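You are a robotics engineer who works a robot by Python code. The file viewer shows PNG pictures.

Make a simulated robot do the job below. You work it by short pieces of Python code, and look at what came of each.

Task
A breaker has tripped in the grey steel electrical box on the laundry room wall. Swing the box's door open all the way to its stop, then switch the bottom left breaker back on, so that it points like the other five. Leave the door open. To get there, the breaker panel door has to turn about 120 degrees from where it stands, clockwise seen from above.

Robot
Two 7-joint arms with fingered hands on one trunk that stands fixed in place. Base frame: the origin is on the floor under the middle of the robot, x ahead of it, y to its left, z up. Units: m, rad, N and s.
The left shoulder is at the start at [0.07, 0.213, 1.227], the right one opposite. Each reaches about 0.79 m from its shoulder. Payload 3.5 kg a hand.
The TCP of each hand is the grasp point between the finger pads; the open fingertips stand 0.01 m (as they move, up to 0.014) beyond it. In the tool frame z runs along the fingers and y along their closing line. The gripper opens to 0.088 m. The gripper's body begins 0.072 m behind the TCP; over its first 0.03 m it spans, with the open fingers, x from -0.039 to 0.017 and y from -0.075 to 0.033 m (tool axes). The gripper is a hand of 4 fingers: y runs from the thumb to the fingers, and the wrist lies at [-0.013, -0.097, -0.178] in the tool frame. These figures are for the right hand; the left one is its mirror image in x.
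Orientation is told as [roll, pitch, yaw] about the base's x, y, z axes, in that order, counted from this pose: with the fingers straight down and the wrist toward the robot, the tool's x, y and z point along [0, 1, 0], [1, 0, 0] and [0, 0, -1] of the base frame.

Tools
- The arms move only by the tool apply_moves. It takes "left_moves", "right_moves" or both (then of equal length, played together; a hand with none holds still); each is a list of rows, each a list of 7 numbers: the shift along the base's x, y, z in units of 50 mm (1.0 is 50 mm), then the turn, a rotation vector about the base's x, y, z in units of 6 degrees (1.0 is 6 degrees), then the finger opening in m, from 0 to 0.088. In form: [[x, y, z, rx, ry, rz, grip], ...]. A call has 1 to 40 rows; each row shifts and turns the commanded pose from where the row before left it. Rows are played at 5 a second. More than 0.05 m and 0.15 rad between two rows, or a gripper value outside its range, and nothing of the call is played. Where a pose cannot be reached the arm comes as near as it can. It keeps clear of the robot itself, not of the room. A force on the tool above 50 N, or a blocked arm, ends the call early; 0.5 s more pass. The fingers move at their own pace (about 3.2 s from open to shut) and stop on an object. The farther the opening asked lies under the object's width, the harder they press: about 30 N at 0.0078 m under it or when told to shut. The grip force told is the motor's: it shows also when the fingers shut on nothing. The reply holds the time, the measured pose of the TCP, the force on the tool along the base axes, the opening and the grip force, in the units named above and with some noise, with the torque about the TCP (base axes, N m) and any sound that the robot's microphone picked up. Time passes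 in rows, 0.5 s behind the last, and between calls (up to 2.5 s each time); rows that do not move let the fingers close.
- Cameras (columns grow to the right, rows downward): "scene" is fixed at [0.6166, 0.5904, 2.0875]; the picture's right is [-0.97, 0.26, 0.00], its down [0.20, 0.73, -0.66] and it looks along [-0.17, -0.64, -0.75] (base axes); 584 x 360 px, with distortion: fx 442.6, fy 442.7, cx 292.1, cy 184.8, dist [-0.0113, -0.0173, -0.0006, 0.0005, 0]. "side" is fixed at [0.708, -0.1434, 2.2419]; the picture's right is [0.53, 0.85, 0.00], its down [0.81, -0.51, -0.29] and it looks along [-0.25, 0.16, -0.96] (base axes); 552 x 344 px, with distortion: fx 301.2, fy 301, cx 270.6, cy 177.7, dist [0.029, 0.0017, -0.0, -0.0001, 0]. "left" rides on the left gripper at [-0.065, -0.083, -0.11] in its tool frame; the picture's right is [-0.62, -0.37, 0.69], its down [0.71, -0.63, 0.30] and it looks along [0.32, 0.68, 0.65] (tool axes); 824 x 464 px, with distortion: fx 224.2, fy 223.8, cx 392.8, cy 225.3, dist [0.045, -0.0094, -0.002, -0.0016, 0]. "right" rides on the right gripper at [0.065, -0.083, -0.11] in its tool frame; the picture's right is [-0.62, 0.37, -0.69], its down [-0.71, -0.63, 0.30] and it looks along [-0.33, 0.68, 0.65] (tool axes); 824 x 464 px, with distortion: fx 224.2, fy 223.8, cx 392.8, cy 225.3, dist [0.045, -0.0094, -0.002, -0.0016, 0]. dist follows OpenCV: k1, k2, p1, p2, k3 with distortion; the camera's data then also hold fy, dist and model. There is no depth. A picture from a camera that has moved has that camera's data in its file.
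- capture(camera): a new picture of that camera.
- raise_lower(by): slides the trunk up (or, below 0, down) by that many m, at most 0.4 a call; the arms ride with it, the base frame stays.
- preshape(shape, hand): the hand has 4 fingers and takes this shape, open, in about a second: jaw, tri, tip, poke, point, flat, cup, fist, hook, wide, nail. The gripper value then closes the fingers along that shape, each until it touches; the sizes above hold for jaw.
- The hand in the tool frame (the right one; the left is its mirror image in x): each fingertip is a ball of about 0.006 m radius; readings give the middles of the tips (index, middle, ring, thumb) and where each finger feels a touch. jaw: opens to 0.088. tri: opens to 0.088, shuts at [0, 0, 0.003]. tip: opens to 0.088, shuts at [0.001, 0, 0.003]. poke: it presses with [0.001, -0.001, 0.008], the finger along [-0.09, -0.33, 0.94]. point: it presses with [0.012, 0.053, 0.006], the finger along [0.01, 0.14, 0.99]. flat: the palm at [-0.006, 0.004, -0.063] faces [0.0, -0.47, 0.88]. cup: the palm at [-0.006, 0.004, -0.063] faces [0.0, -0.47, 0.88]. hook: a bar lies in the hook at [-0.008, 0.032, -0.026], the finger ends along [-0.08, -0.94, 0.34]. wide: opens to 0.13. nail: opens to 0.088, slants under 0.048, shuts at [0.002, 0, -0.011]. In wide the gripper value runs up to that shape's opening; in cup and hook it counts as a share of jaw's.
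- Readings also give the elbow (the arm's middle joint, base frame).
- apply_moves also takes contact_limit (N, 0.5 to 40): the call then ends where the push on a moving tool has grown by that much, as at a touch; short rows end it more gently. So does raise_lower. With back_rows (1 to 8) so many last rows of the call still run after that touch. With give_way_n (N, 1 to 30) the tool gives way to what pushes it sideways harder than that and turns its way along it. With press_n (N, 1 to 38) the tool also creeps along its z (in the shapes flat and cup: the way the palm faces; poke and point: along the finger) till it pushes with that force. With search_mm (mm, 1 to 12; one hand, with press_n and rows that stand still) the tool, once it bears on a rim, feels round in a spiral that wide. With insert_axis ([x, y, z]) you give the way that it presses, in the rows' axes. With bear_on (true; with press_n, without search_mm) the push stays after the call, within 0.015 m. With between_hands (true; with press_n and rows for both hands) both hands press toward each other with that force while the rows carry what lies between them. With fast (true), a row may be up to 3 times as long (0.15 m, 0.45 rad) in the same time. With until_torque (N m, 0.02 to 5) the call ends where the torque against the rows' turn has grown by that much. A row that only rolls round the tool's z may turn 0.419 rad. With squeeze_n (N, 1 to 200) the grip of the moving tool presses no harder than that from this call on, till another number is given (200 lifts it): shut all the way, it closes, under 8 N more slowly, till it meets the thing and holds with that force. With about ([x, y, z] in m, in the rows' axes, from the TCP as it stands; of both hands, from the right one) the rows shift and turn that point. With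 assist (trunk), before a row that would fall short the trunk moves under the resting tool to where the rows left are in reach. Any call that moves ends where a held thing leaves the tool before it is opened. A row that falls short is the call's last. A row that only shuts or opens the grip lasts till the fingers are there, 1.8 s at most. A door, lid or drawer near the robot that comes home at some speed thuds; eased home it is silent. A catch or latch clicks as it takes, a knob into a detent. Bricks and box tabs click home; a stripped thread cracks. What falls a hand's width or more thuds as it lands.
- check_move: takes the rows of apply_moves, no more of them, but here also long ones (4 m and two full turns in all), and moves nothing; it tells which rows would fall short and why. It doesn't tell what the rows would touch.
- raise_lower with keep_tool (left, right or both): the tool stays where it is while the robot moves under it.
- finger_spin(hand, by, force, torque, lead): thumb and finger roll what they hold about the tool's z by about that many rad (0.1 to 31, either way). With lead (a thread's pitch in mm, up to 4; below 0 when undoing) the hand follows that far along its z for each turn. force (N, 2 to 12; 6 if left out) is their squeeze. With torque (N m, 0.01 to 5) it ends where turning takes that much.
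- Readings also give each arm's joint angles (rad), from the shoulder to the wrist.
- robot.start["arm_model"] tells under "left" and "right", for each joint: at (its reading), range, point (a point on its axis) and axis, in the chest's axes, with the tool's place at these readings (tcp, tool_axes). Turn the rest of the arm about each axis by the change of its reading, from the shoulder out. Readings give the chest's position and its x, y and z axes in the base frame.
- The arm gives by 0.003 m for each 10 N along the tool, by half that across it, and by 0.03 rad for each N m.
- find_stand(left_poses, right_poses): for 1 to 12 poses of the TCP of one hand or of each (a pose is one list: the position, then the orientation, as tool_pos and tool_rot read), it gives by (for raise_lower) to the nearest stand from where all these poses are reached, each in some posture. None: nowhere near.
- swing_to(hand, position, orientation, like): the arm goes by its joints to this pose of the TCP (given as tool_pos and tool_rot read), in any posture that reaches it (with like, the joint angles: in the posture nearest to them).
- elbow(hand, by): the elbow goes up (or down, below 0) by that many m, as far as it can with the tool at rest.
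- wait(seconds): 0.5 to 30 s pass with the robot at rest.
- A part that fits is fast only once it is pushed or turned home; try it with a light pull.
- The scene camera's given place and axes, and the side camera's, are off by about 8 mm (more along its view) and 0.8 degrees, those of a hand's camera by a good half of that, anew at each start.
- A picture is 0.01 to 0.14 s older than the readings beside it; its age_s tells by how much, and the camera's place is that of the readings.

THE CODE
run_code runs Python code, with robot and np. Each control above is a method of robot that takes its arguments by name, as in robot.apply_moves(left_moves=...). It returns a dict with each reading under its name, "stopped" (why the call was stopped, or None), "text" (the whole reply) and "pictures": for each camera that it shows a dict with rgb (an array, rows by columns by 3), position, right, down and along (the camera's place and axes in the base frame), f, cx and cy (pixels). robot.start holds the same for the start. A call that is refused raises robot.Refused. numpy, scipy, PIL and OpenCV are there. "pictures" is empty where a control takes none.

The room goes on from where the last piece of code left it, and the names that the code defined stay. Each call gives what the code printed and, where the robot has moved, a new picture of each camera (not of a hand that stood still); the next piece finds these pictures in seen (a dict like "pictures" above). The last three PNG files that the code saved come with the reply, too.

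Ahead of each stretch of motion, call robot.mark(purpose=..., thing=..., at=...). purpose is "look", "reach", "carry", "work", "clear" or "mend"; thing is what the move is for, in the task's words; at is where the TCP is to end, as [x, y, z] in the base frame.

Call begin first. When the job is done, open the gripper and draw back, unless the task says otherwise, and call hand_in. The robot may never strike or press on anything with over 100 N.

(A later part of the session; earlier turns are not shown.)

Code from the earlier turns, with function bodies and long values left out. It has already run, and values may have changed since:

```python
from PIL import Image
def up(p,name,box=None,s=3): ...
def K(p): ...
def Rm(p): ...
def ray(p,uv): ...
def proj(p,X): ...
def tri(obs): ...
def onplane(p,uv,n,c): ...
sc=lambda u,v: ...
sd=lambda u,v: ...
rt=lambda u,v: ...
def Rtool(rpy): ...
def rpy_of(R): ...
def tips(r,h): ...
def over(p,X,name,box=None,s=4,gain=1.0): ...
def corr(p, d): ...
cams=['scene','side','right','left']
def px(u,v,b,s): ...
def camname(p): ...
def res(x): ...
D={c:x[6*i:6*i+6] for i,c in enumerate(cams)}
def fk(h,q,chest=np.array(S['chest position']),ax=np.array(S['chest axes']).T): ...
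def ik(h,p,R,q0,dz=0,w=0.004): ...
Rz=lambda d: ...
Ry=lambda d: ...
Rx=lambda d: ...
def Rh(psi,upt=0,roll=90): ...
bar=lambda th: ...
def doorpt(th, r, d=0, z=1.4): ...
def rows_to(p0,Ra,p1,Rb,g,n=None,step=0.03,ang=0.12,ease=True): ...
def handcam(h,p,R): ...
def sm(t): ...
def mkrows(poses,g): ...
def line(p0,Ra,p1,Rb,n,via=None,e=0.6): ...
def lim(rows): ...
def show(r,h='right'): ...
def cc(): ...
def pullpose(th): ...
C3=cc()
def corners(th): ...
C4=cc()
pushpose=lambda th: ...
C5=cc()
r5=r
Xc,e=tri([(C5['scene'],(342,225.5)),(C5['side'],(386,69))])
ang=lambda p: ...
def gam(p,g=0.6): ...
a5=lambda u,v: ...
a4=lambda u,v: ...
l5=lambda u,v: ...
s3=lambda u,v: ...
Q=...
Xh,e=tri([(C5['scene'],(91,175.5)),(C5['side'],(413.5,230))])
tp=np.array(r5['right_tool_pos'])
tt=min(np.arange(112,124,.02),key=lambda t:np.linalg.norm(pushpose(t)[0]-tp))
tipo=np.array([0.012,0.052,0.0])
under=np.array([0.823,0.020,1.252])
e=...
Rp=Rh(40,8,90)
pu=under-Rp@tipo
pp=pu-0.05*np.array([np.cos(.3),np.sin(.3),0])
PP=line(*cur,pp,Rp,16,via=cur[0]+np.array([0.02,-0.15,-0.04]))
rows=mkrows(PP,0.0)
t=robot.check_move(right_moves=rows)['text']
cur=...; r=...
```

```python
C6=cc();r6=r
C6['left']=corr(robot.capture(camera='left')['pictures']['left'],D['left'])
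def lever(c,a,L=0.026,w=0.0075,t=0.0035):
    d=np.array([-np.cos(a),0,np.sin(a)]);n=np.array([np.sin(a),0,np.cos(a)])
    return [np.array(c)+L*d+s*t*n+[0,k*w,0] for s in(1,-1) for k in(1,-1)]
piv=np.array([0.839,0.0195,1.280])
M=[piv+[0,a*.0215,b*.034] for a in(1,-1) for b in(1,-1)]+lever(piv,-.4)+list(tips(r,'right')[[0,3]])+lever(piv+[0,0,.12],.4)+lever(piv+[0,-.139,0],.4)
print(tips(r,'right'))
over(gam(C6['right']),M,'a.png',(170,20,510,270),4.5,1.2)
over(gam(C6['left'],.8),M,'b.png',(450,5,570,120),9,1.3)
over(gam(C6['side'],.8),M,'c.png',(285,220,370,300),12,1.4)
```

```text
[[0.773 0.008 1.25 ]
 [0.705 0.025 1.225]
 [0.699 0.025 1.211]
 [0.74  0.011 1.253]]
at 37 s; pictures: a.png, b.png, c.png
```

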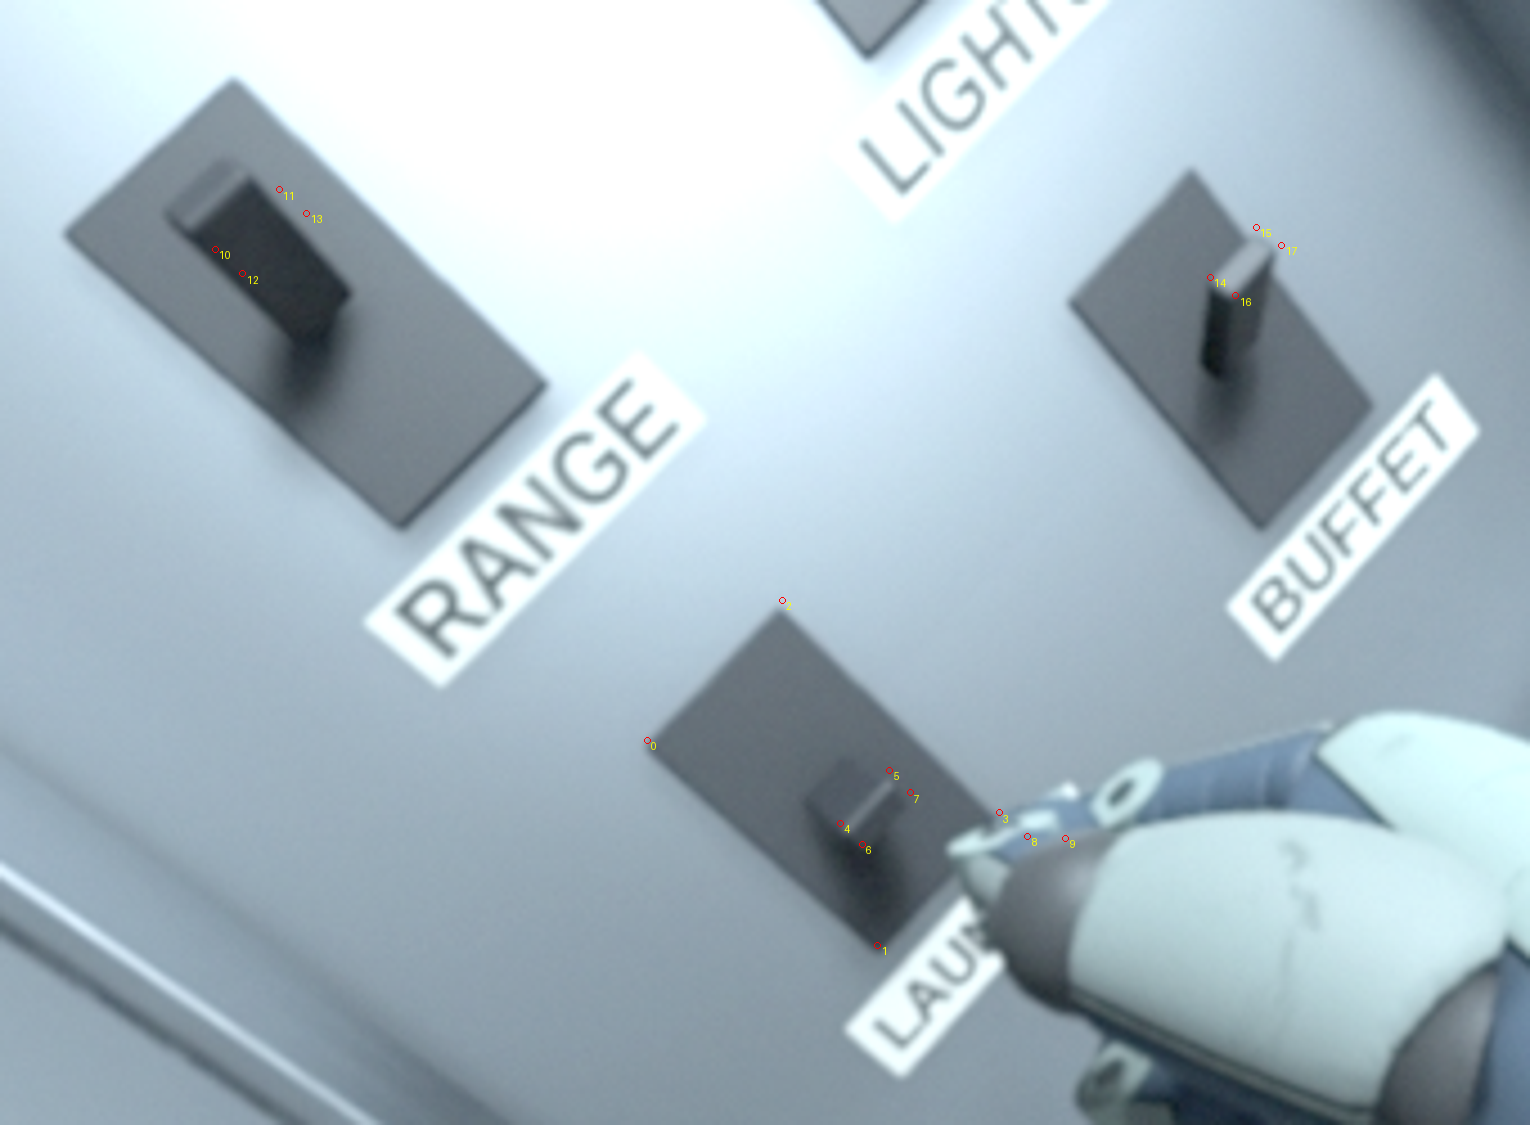

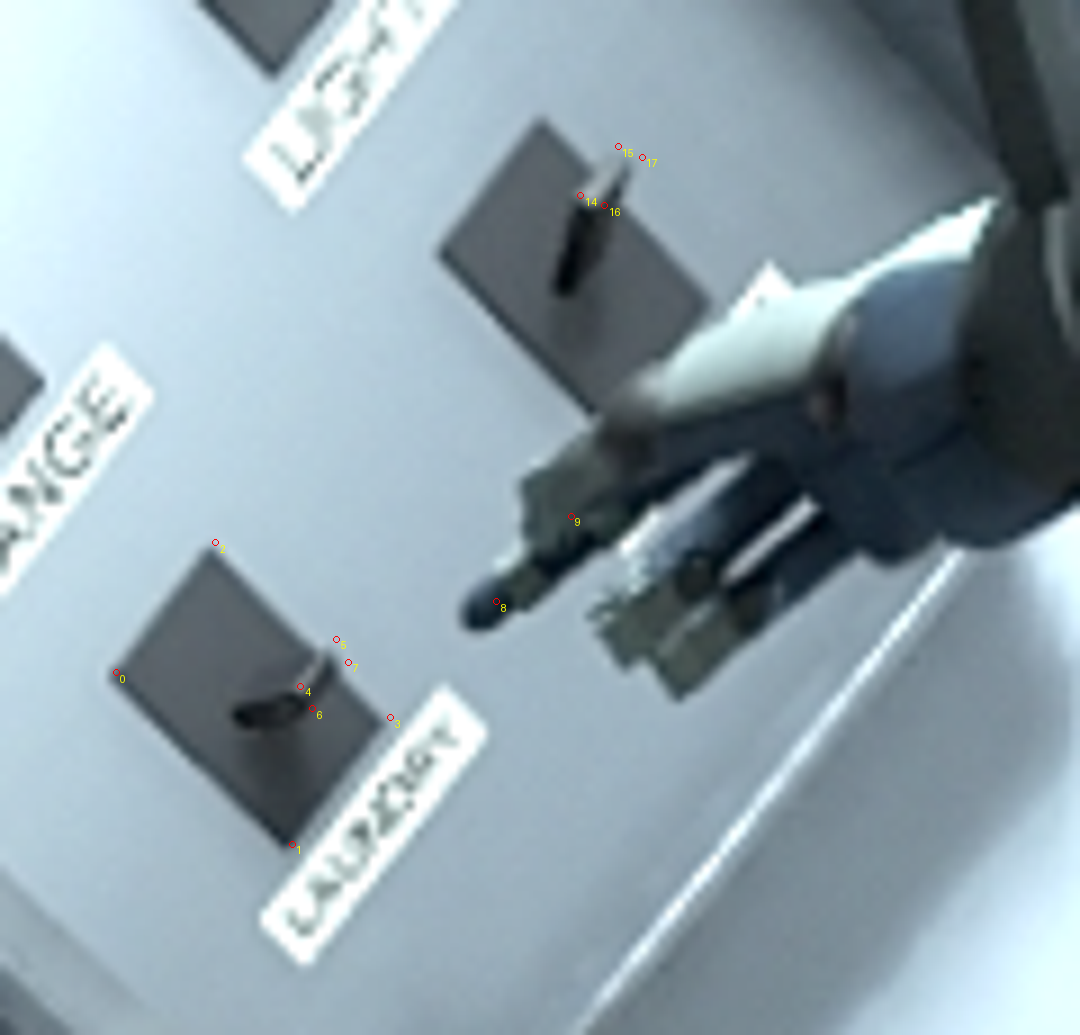

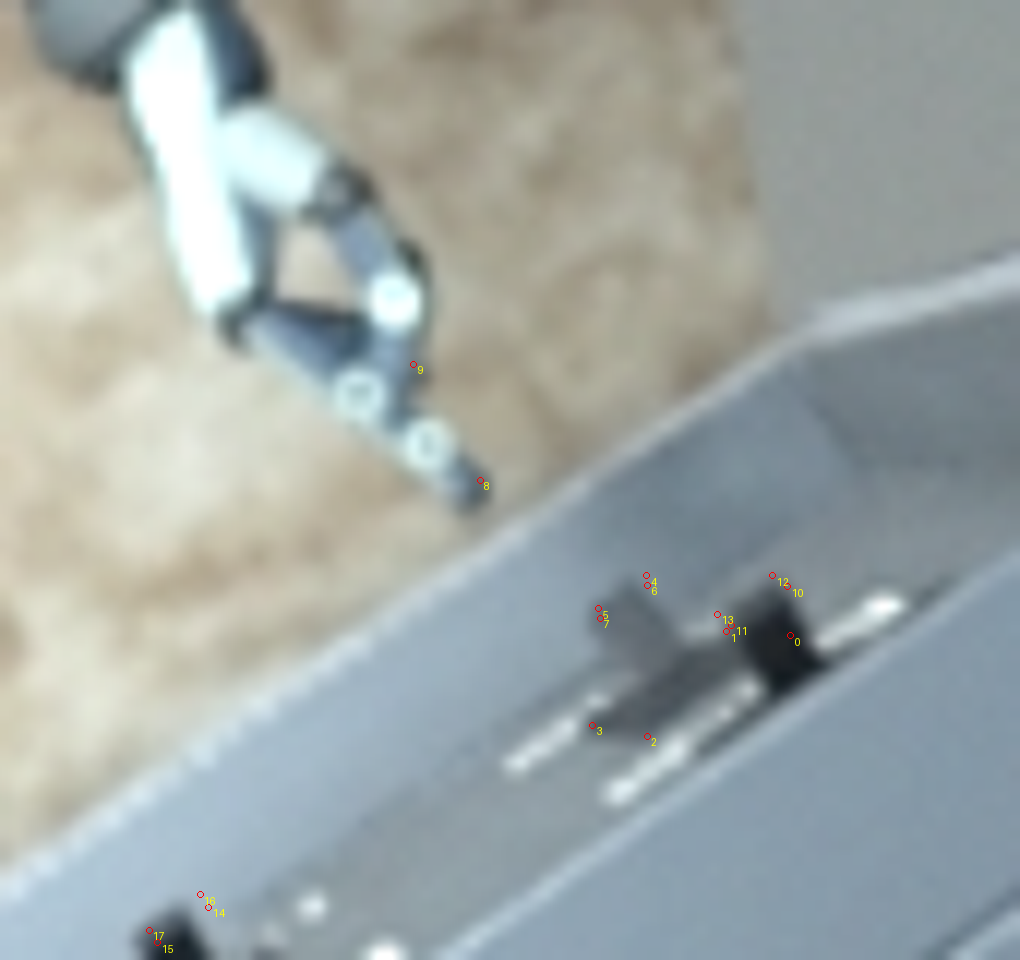

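```python
dv=np.array([0.8235,0.021,1.254])-tips(r6,'right')[0]
pu=cur[0]+dv
rows=mkrows(line(cur[0],Rp,pu,Rp,6),0.0);rows2=mkrows(line(pu,Rp,pu+[0,0,0.026],Rp,10,e=0),0.0)
t=robot.check_move(right_moves=rows+rows2)['text'];print(t)
if t.startswith('every'):
    r=robot.apply_moves(right_moves=rows,contact_limit=4);show(r);print(tips(r,'right')[0])
    if r['stopped'] is None:
        robot.mark(purpose='work',thing="bottom left breaker",at=[float(v) for v in pu+[0,0,0.026]])
        r=robot.apply_moves(right_moves=rows2,contact_limit=12);show(r);print(tips(r,'right')[0])
Lc=corr(robot.capture(camera='left')['pictures']['left'],D['left']);Rc=corr(robot.capture(camera='right')['pictures']['right'],D['right'])
M=lever(piv,.4,L=.025)+[tips(r,'right')[0]]
over(gam(Rc),M,'a.png',(170,20,510,270),4,1.2)
over(gam(Lc,.8),M,'b.png',(450,5,570,120),8,1.3)
```

```text
every row is in reach
right fingertips at the last pose, as now bent (base frame): [[0.825, 0.021, 1.281], [0.756, 0.039, 1.256], [0.751, 0.038, 1.242], [0.791, 0.023, 1.283]]
time: 39.8
right_tool_pos: [0.7923, 0.0611, 1.2438]
right_tool_rot: [1.706, 0.001, -0.878]
right_contact_force: [-0.3, 0.0, 0.4]
right_wrist_torque: [0.03, -0.01, 0.0]
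right_finger_gap: 0.0
right_grip_force: 0.0
right_shape: point
right_fingertips: [[0.0112, 0.0496, 0.0024], [-0.0075, -0.0062, -0.0479], [-0.021, -0.0071, -0.0536], [0.015, 0.0267, -0.0228]]
right_joint angles: [1.813, -0.204, 0.831, 0.679, 0.269, 0.689, 1.018]
right_elbow: [0.3486, -0.1339, 1.2775]
right joints allow a turn about the tool's z of: [1.222, -0.524]
chest position: [0.0047, 0.0009, 1.2278]
[0.825 0.023 1.255]
time: 42.2
right_tool_pos: [0.7903, 0.0595, 1.267]
right_tool_rot: [1.704, 0.01, -0.883]
right_contact_force: [-3.0, -1.7, -4.7]
right_wrist_torque: [0.23, 0.14, -0.19]
right_finger_gap: 0.0804
right_grip_force: 0.1
right_shape: point
right_fingertips: [[0.0084, 0.0552, -0.0015], [-0.0075, -0.0062, -0.0479], [-0.021, -0.0071, -0.0536], [0.015, 0.0267, -0.0228]]
right_touch: [[0.012, 0.06, 0.0031], -, -, -]
right_joint angles: [1.855, -0.199, 0.866, 0.682, 0.311, 0.661, 1.014]
right_elbow: [0.3467, -0.1281, 1.2889]
right joints allow a turn about the tool's z of: [1.047, -0.524]
chest position: [0.0043, 0.0014, 1.2268]
heard: click
[0.823 0.015 1.275]
at 42 s; pictures: scene, right, side, a.png, b.png
```

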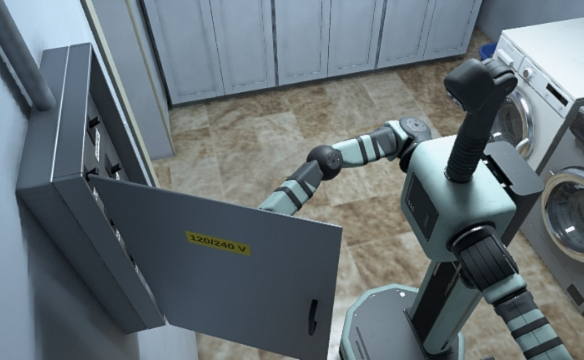

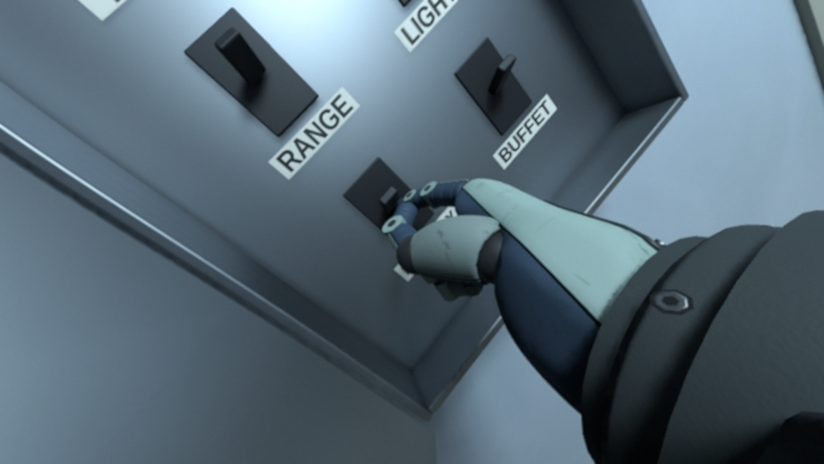

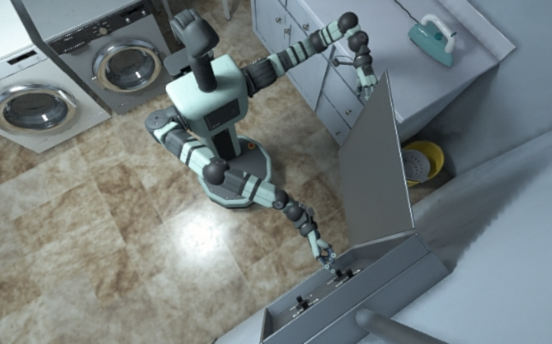

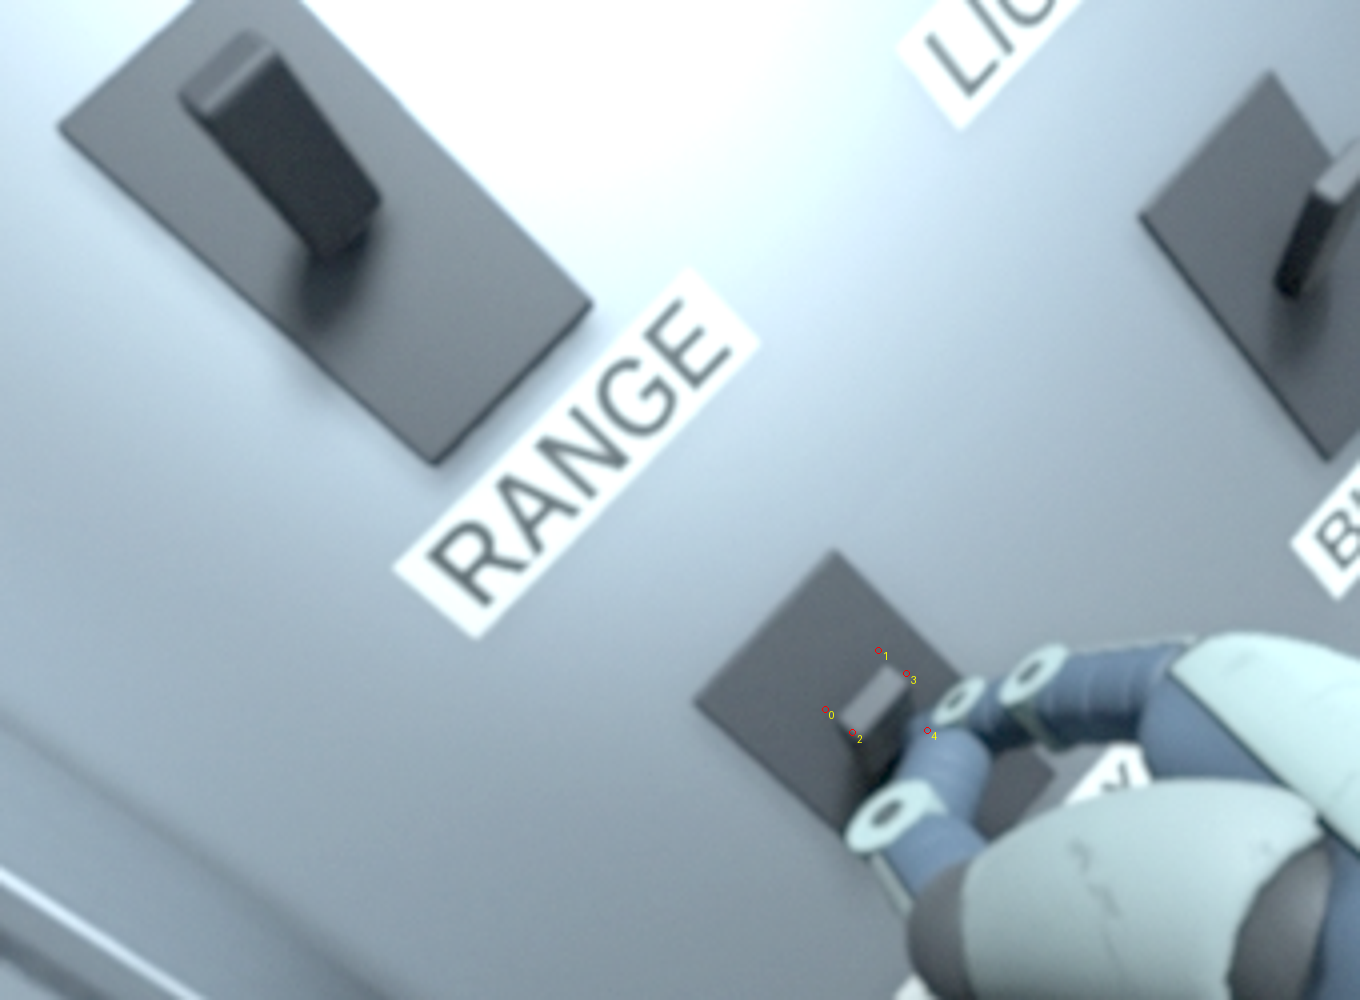

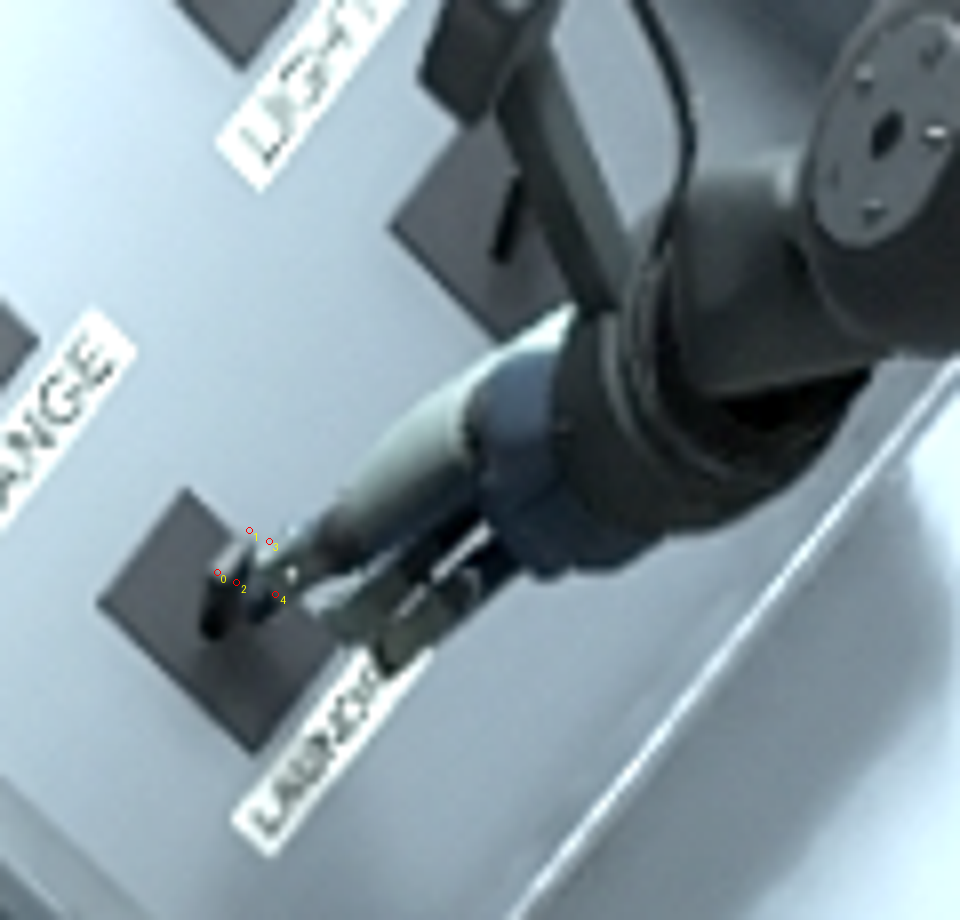

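```python
p0=pu+[0,0,0.026];pe=np.array([0.62,-0.03,1.25])
rows=mkrows(line(p0,Rp,pe,Rp,12,via=p0+np.array([-0.07,-0.02,-0.025])),[0.0]*5+[0.088]*7)
t=robot.check_move(right_moves=rows)['text'];print(t)
if t.startswith('every'):
    robot.mark(purpose='clear',thing="bottom left breaker",at=[float(v) for v in pe])
    r=robot.apply_moves(right_moves=rows);show(r)
    r=robot.preshape(shape='jaw',hand='right');show(r)
C7={c:corr(robot.capture(camera=c)['pictures'][c],D[c]) for c in cams}
M=[np.mean(lever(piv+[0,dy,dz],.4,L=.025),0) for dy in(0,-.139) for dz in(0,.127,.254)]
over(gam(C7['right']),M,'a.png',(170,0,510,270),4,1.2)
over(gam(C7['left'],.8),M,'b.png',(350,0,610,220),5,1.2)
a=over(C5['side'],[Xc],'c.png',(280,50,450,330),4,1.3);b=over(C7['side'],[Xc],'c.png',(280,50,450,330),4,1.3)
im=Image.new('RGB',(1360,1120));im.paste(a,(0,0));im.paste(b,(680,0));im.save('c.png')
```

```text
every row is in reach
right fingertips at the last pose, as now bent (base frame): [[0.652, -0.072, 1.258], [0.58, -0.053, 1.235], [0.576, -0.054, 1.221], [0.617, -0.064, 1.261]]
time: 45.1
right_tool_pos: [0.6196, -0.0286, 1.248]
right_tool_rot: [1.71, 0.001, -0.883]
right_contact_force: [0.2, 0.1, 0.5]
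right_wrist_torque: [0.02, 0.0, 0.01]
right_finger_gap: 0.0804
right_grip_force: 0.1
right_shape: point
right_fingertips: [[0.012, 0.0516, 0.0002], [-0.0075, -0.0062, -0.0479], [-0.021, -0.0071, -0.0536], [0.015, 0.0267, -0.0228]]
right_joint angles: [2.059, 0.37, 1.108, 1.915, 0.733, 1.325, 1.251]
right_elbow: [0.3255, -0.295, 1.348]
right joints allow a turn about the tool's z of: [3.491, -1.745]
chest position: [0.0022, 0.0014, 1.2268]
time: 46.0
right_tool_pos: [0.6197, -0.0285, 1.2481]
right_tool_rot: [1.71, 0.0, -0.881]
right_contact_force: [-0.3, 0.2, -0.9]
right_wrist_torque: [-0.03, -0.04, 0.0]
right_finger_gap: 0.0803
right_grip_force: 0.0
right_shape: jaw
right_fingertips: [[0.006, 0.0496, 0.0015], [-0.0093, 0.0416, 0.0041], [-0.0229, 0.0428, 0.0006], [0.0011, -0.0468, 0.0021]]
right_joint angles: [2.061, 0.368, 1.108, 1.915, 0.733, 1.325, 1.251]
right_elbow: [0.3255, -0.295, 1.348]
chest position: [0.0022, 0.0013, 1.2267]
at 46 s; pictures: scene, right, side, a.png, b.png, c.png
```

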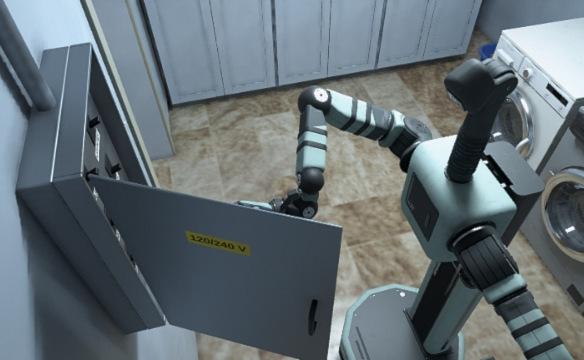

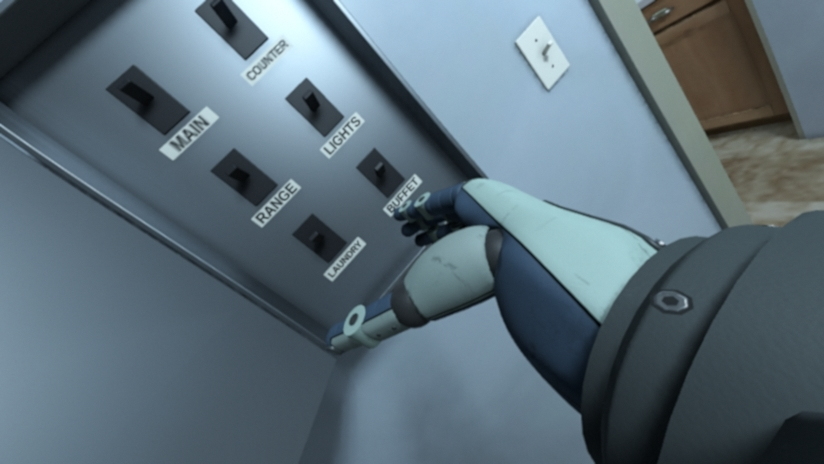

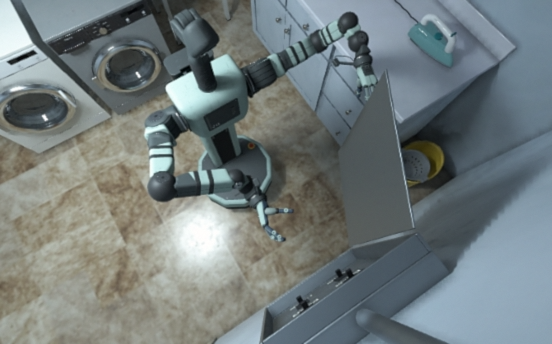

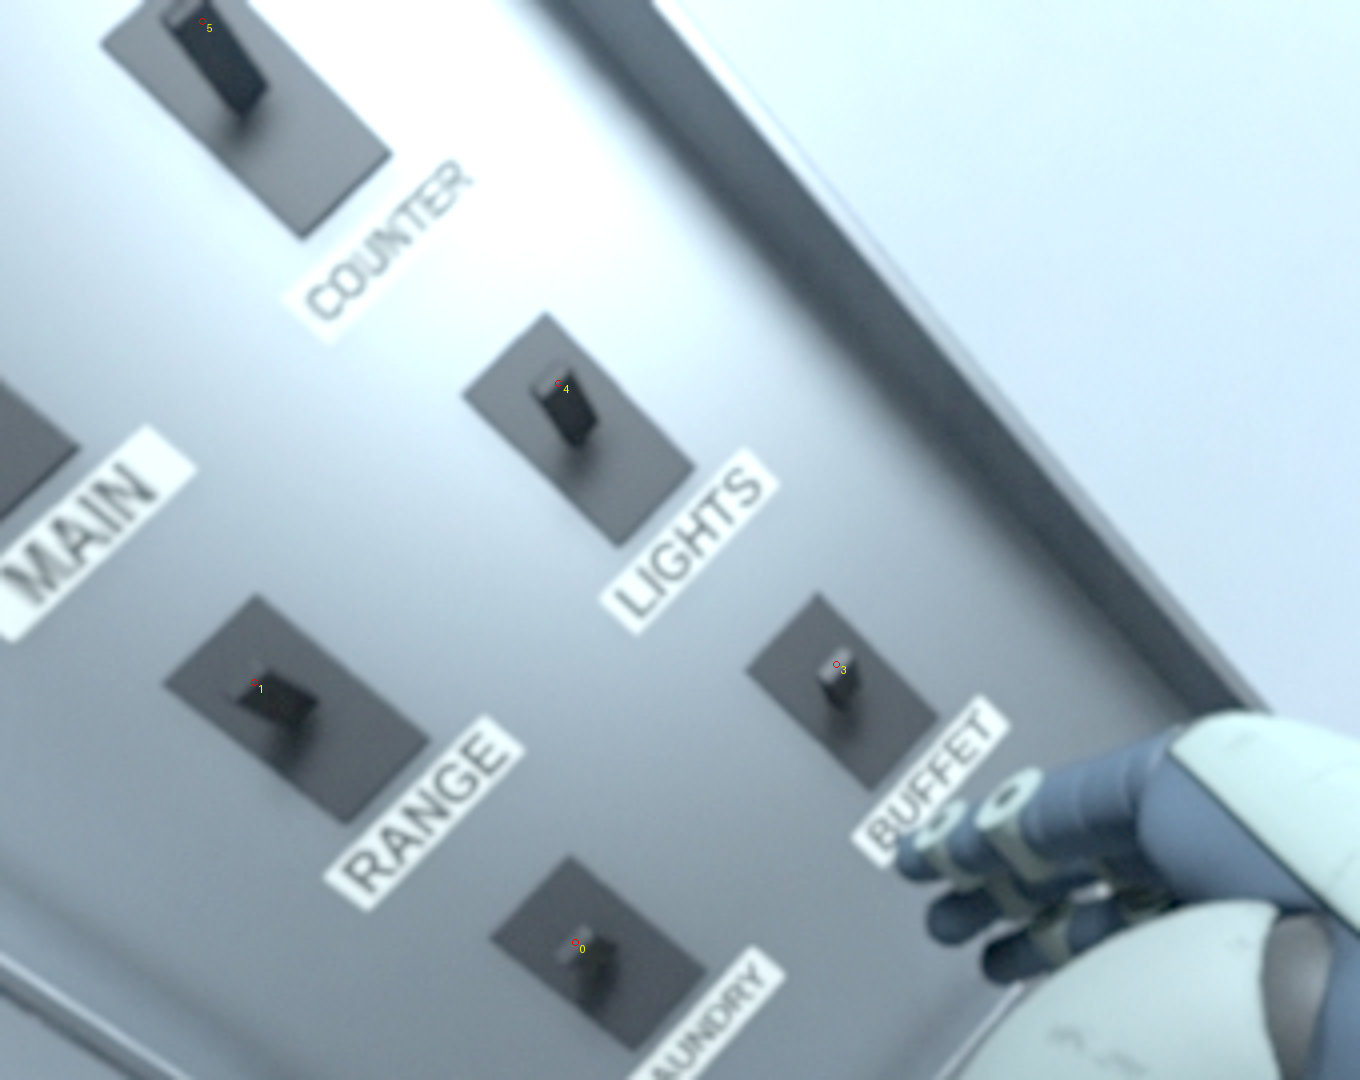

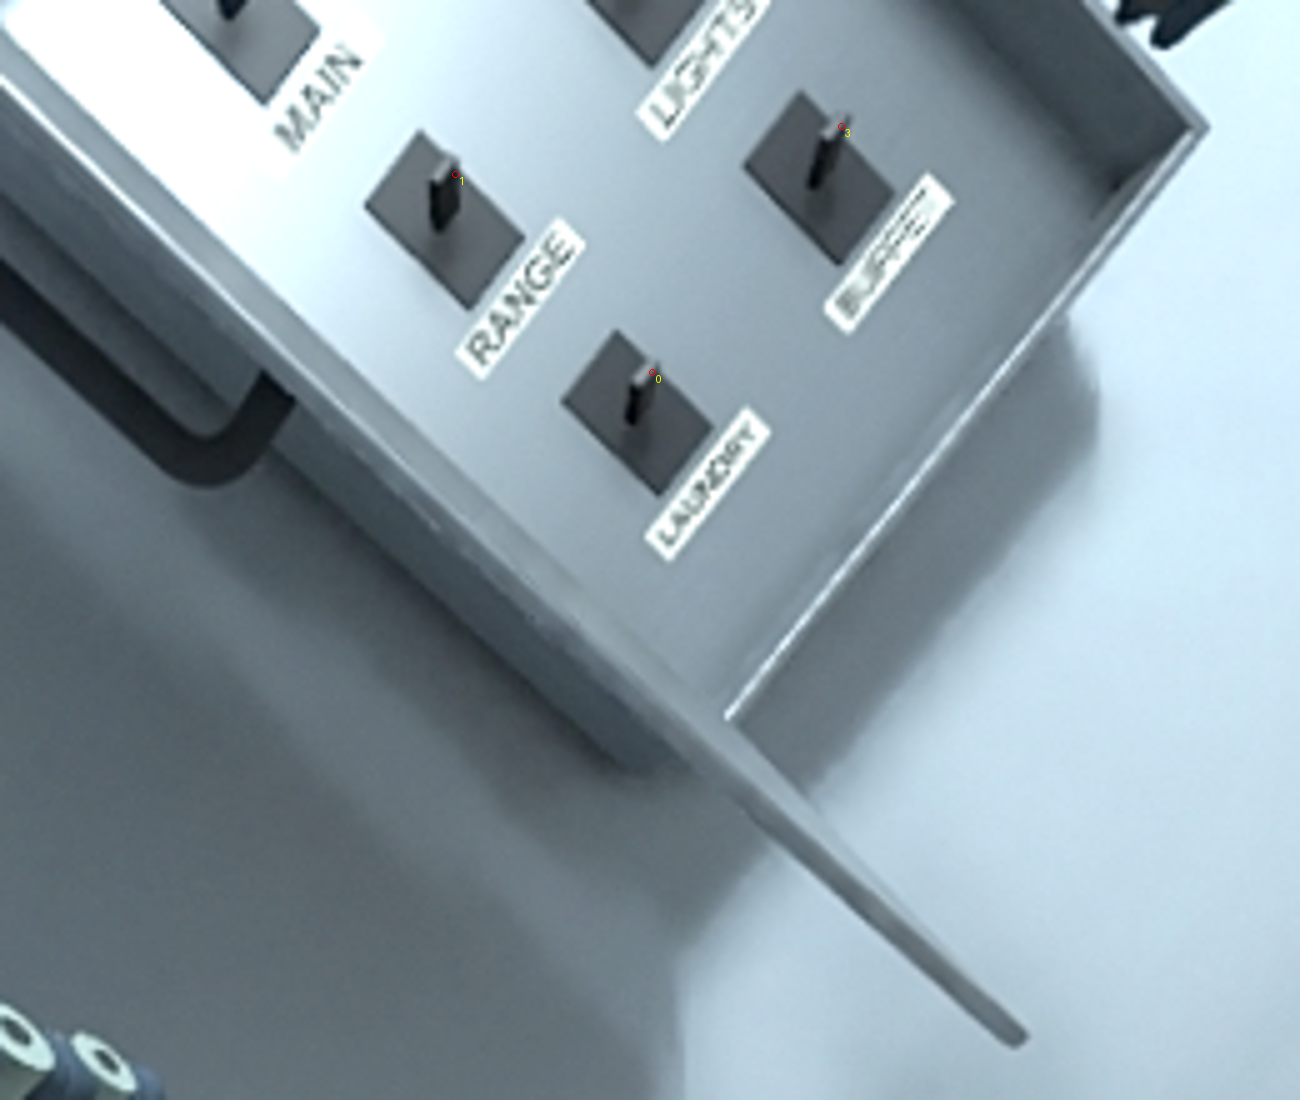

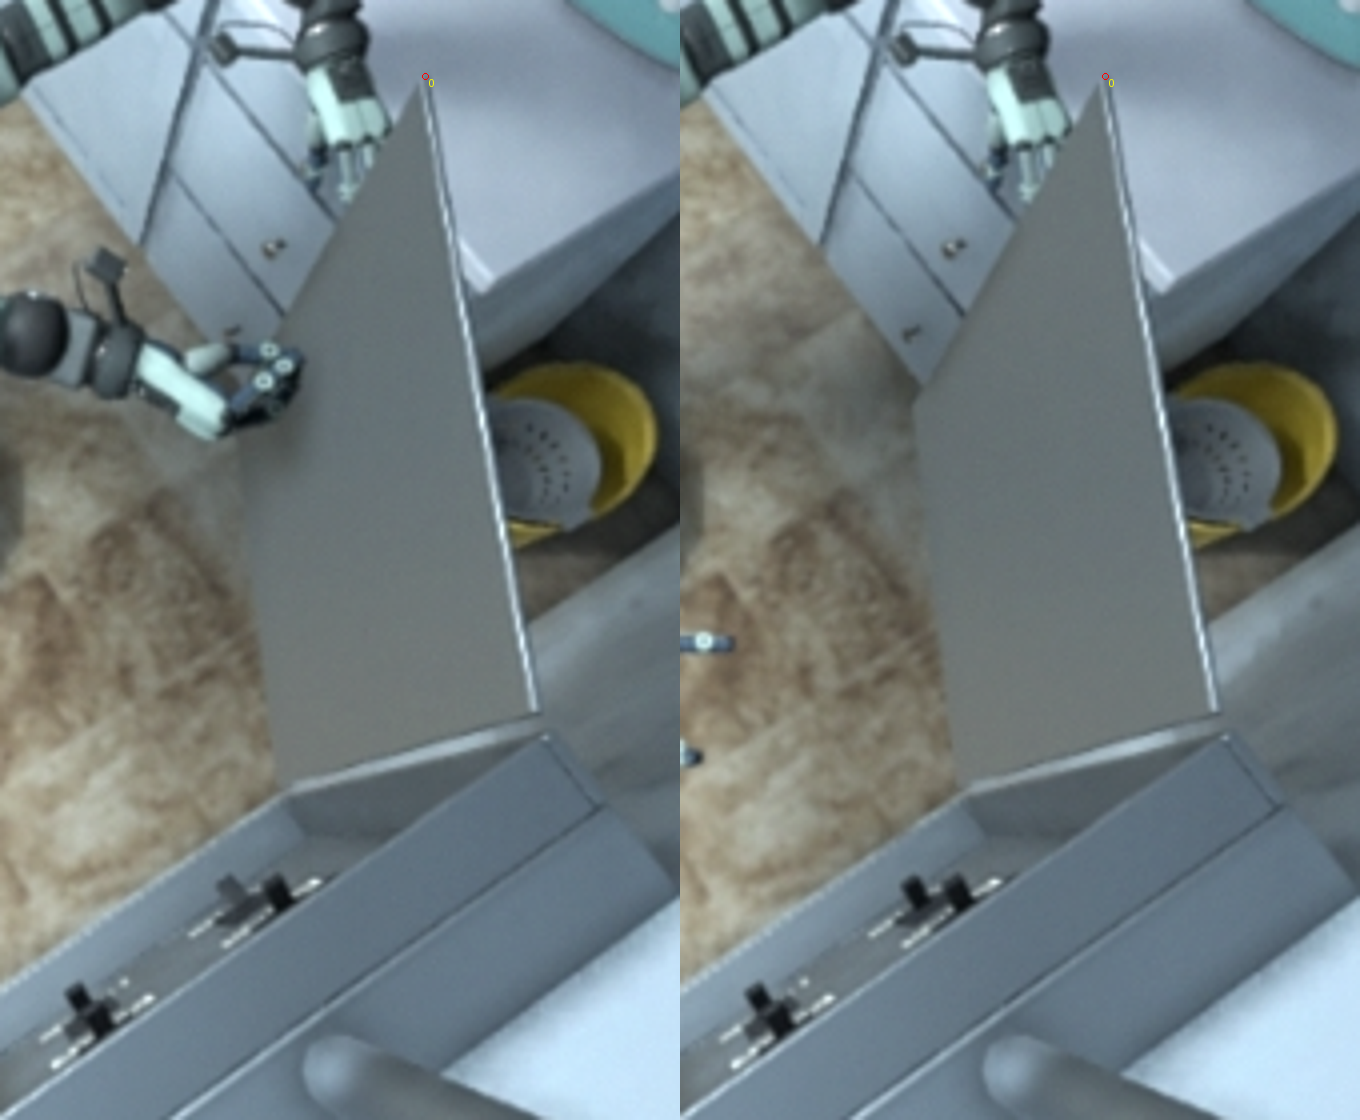

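Request:
hand_in()

```text
Handed in.
```

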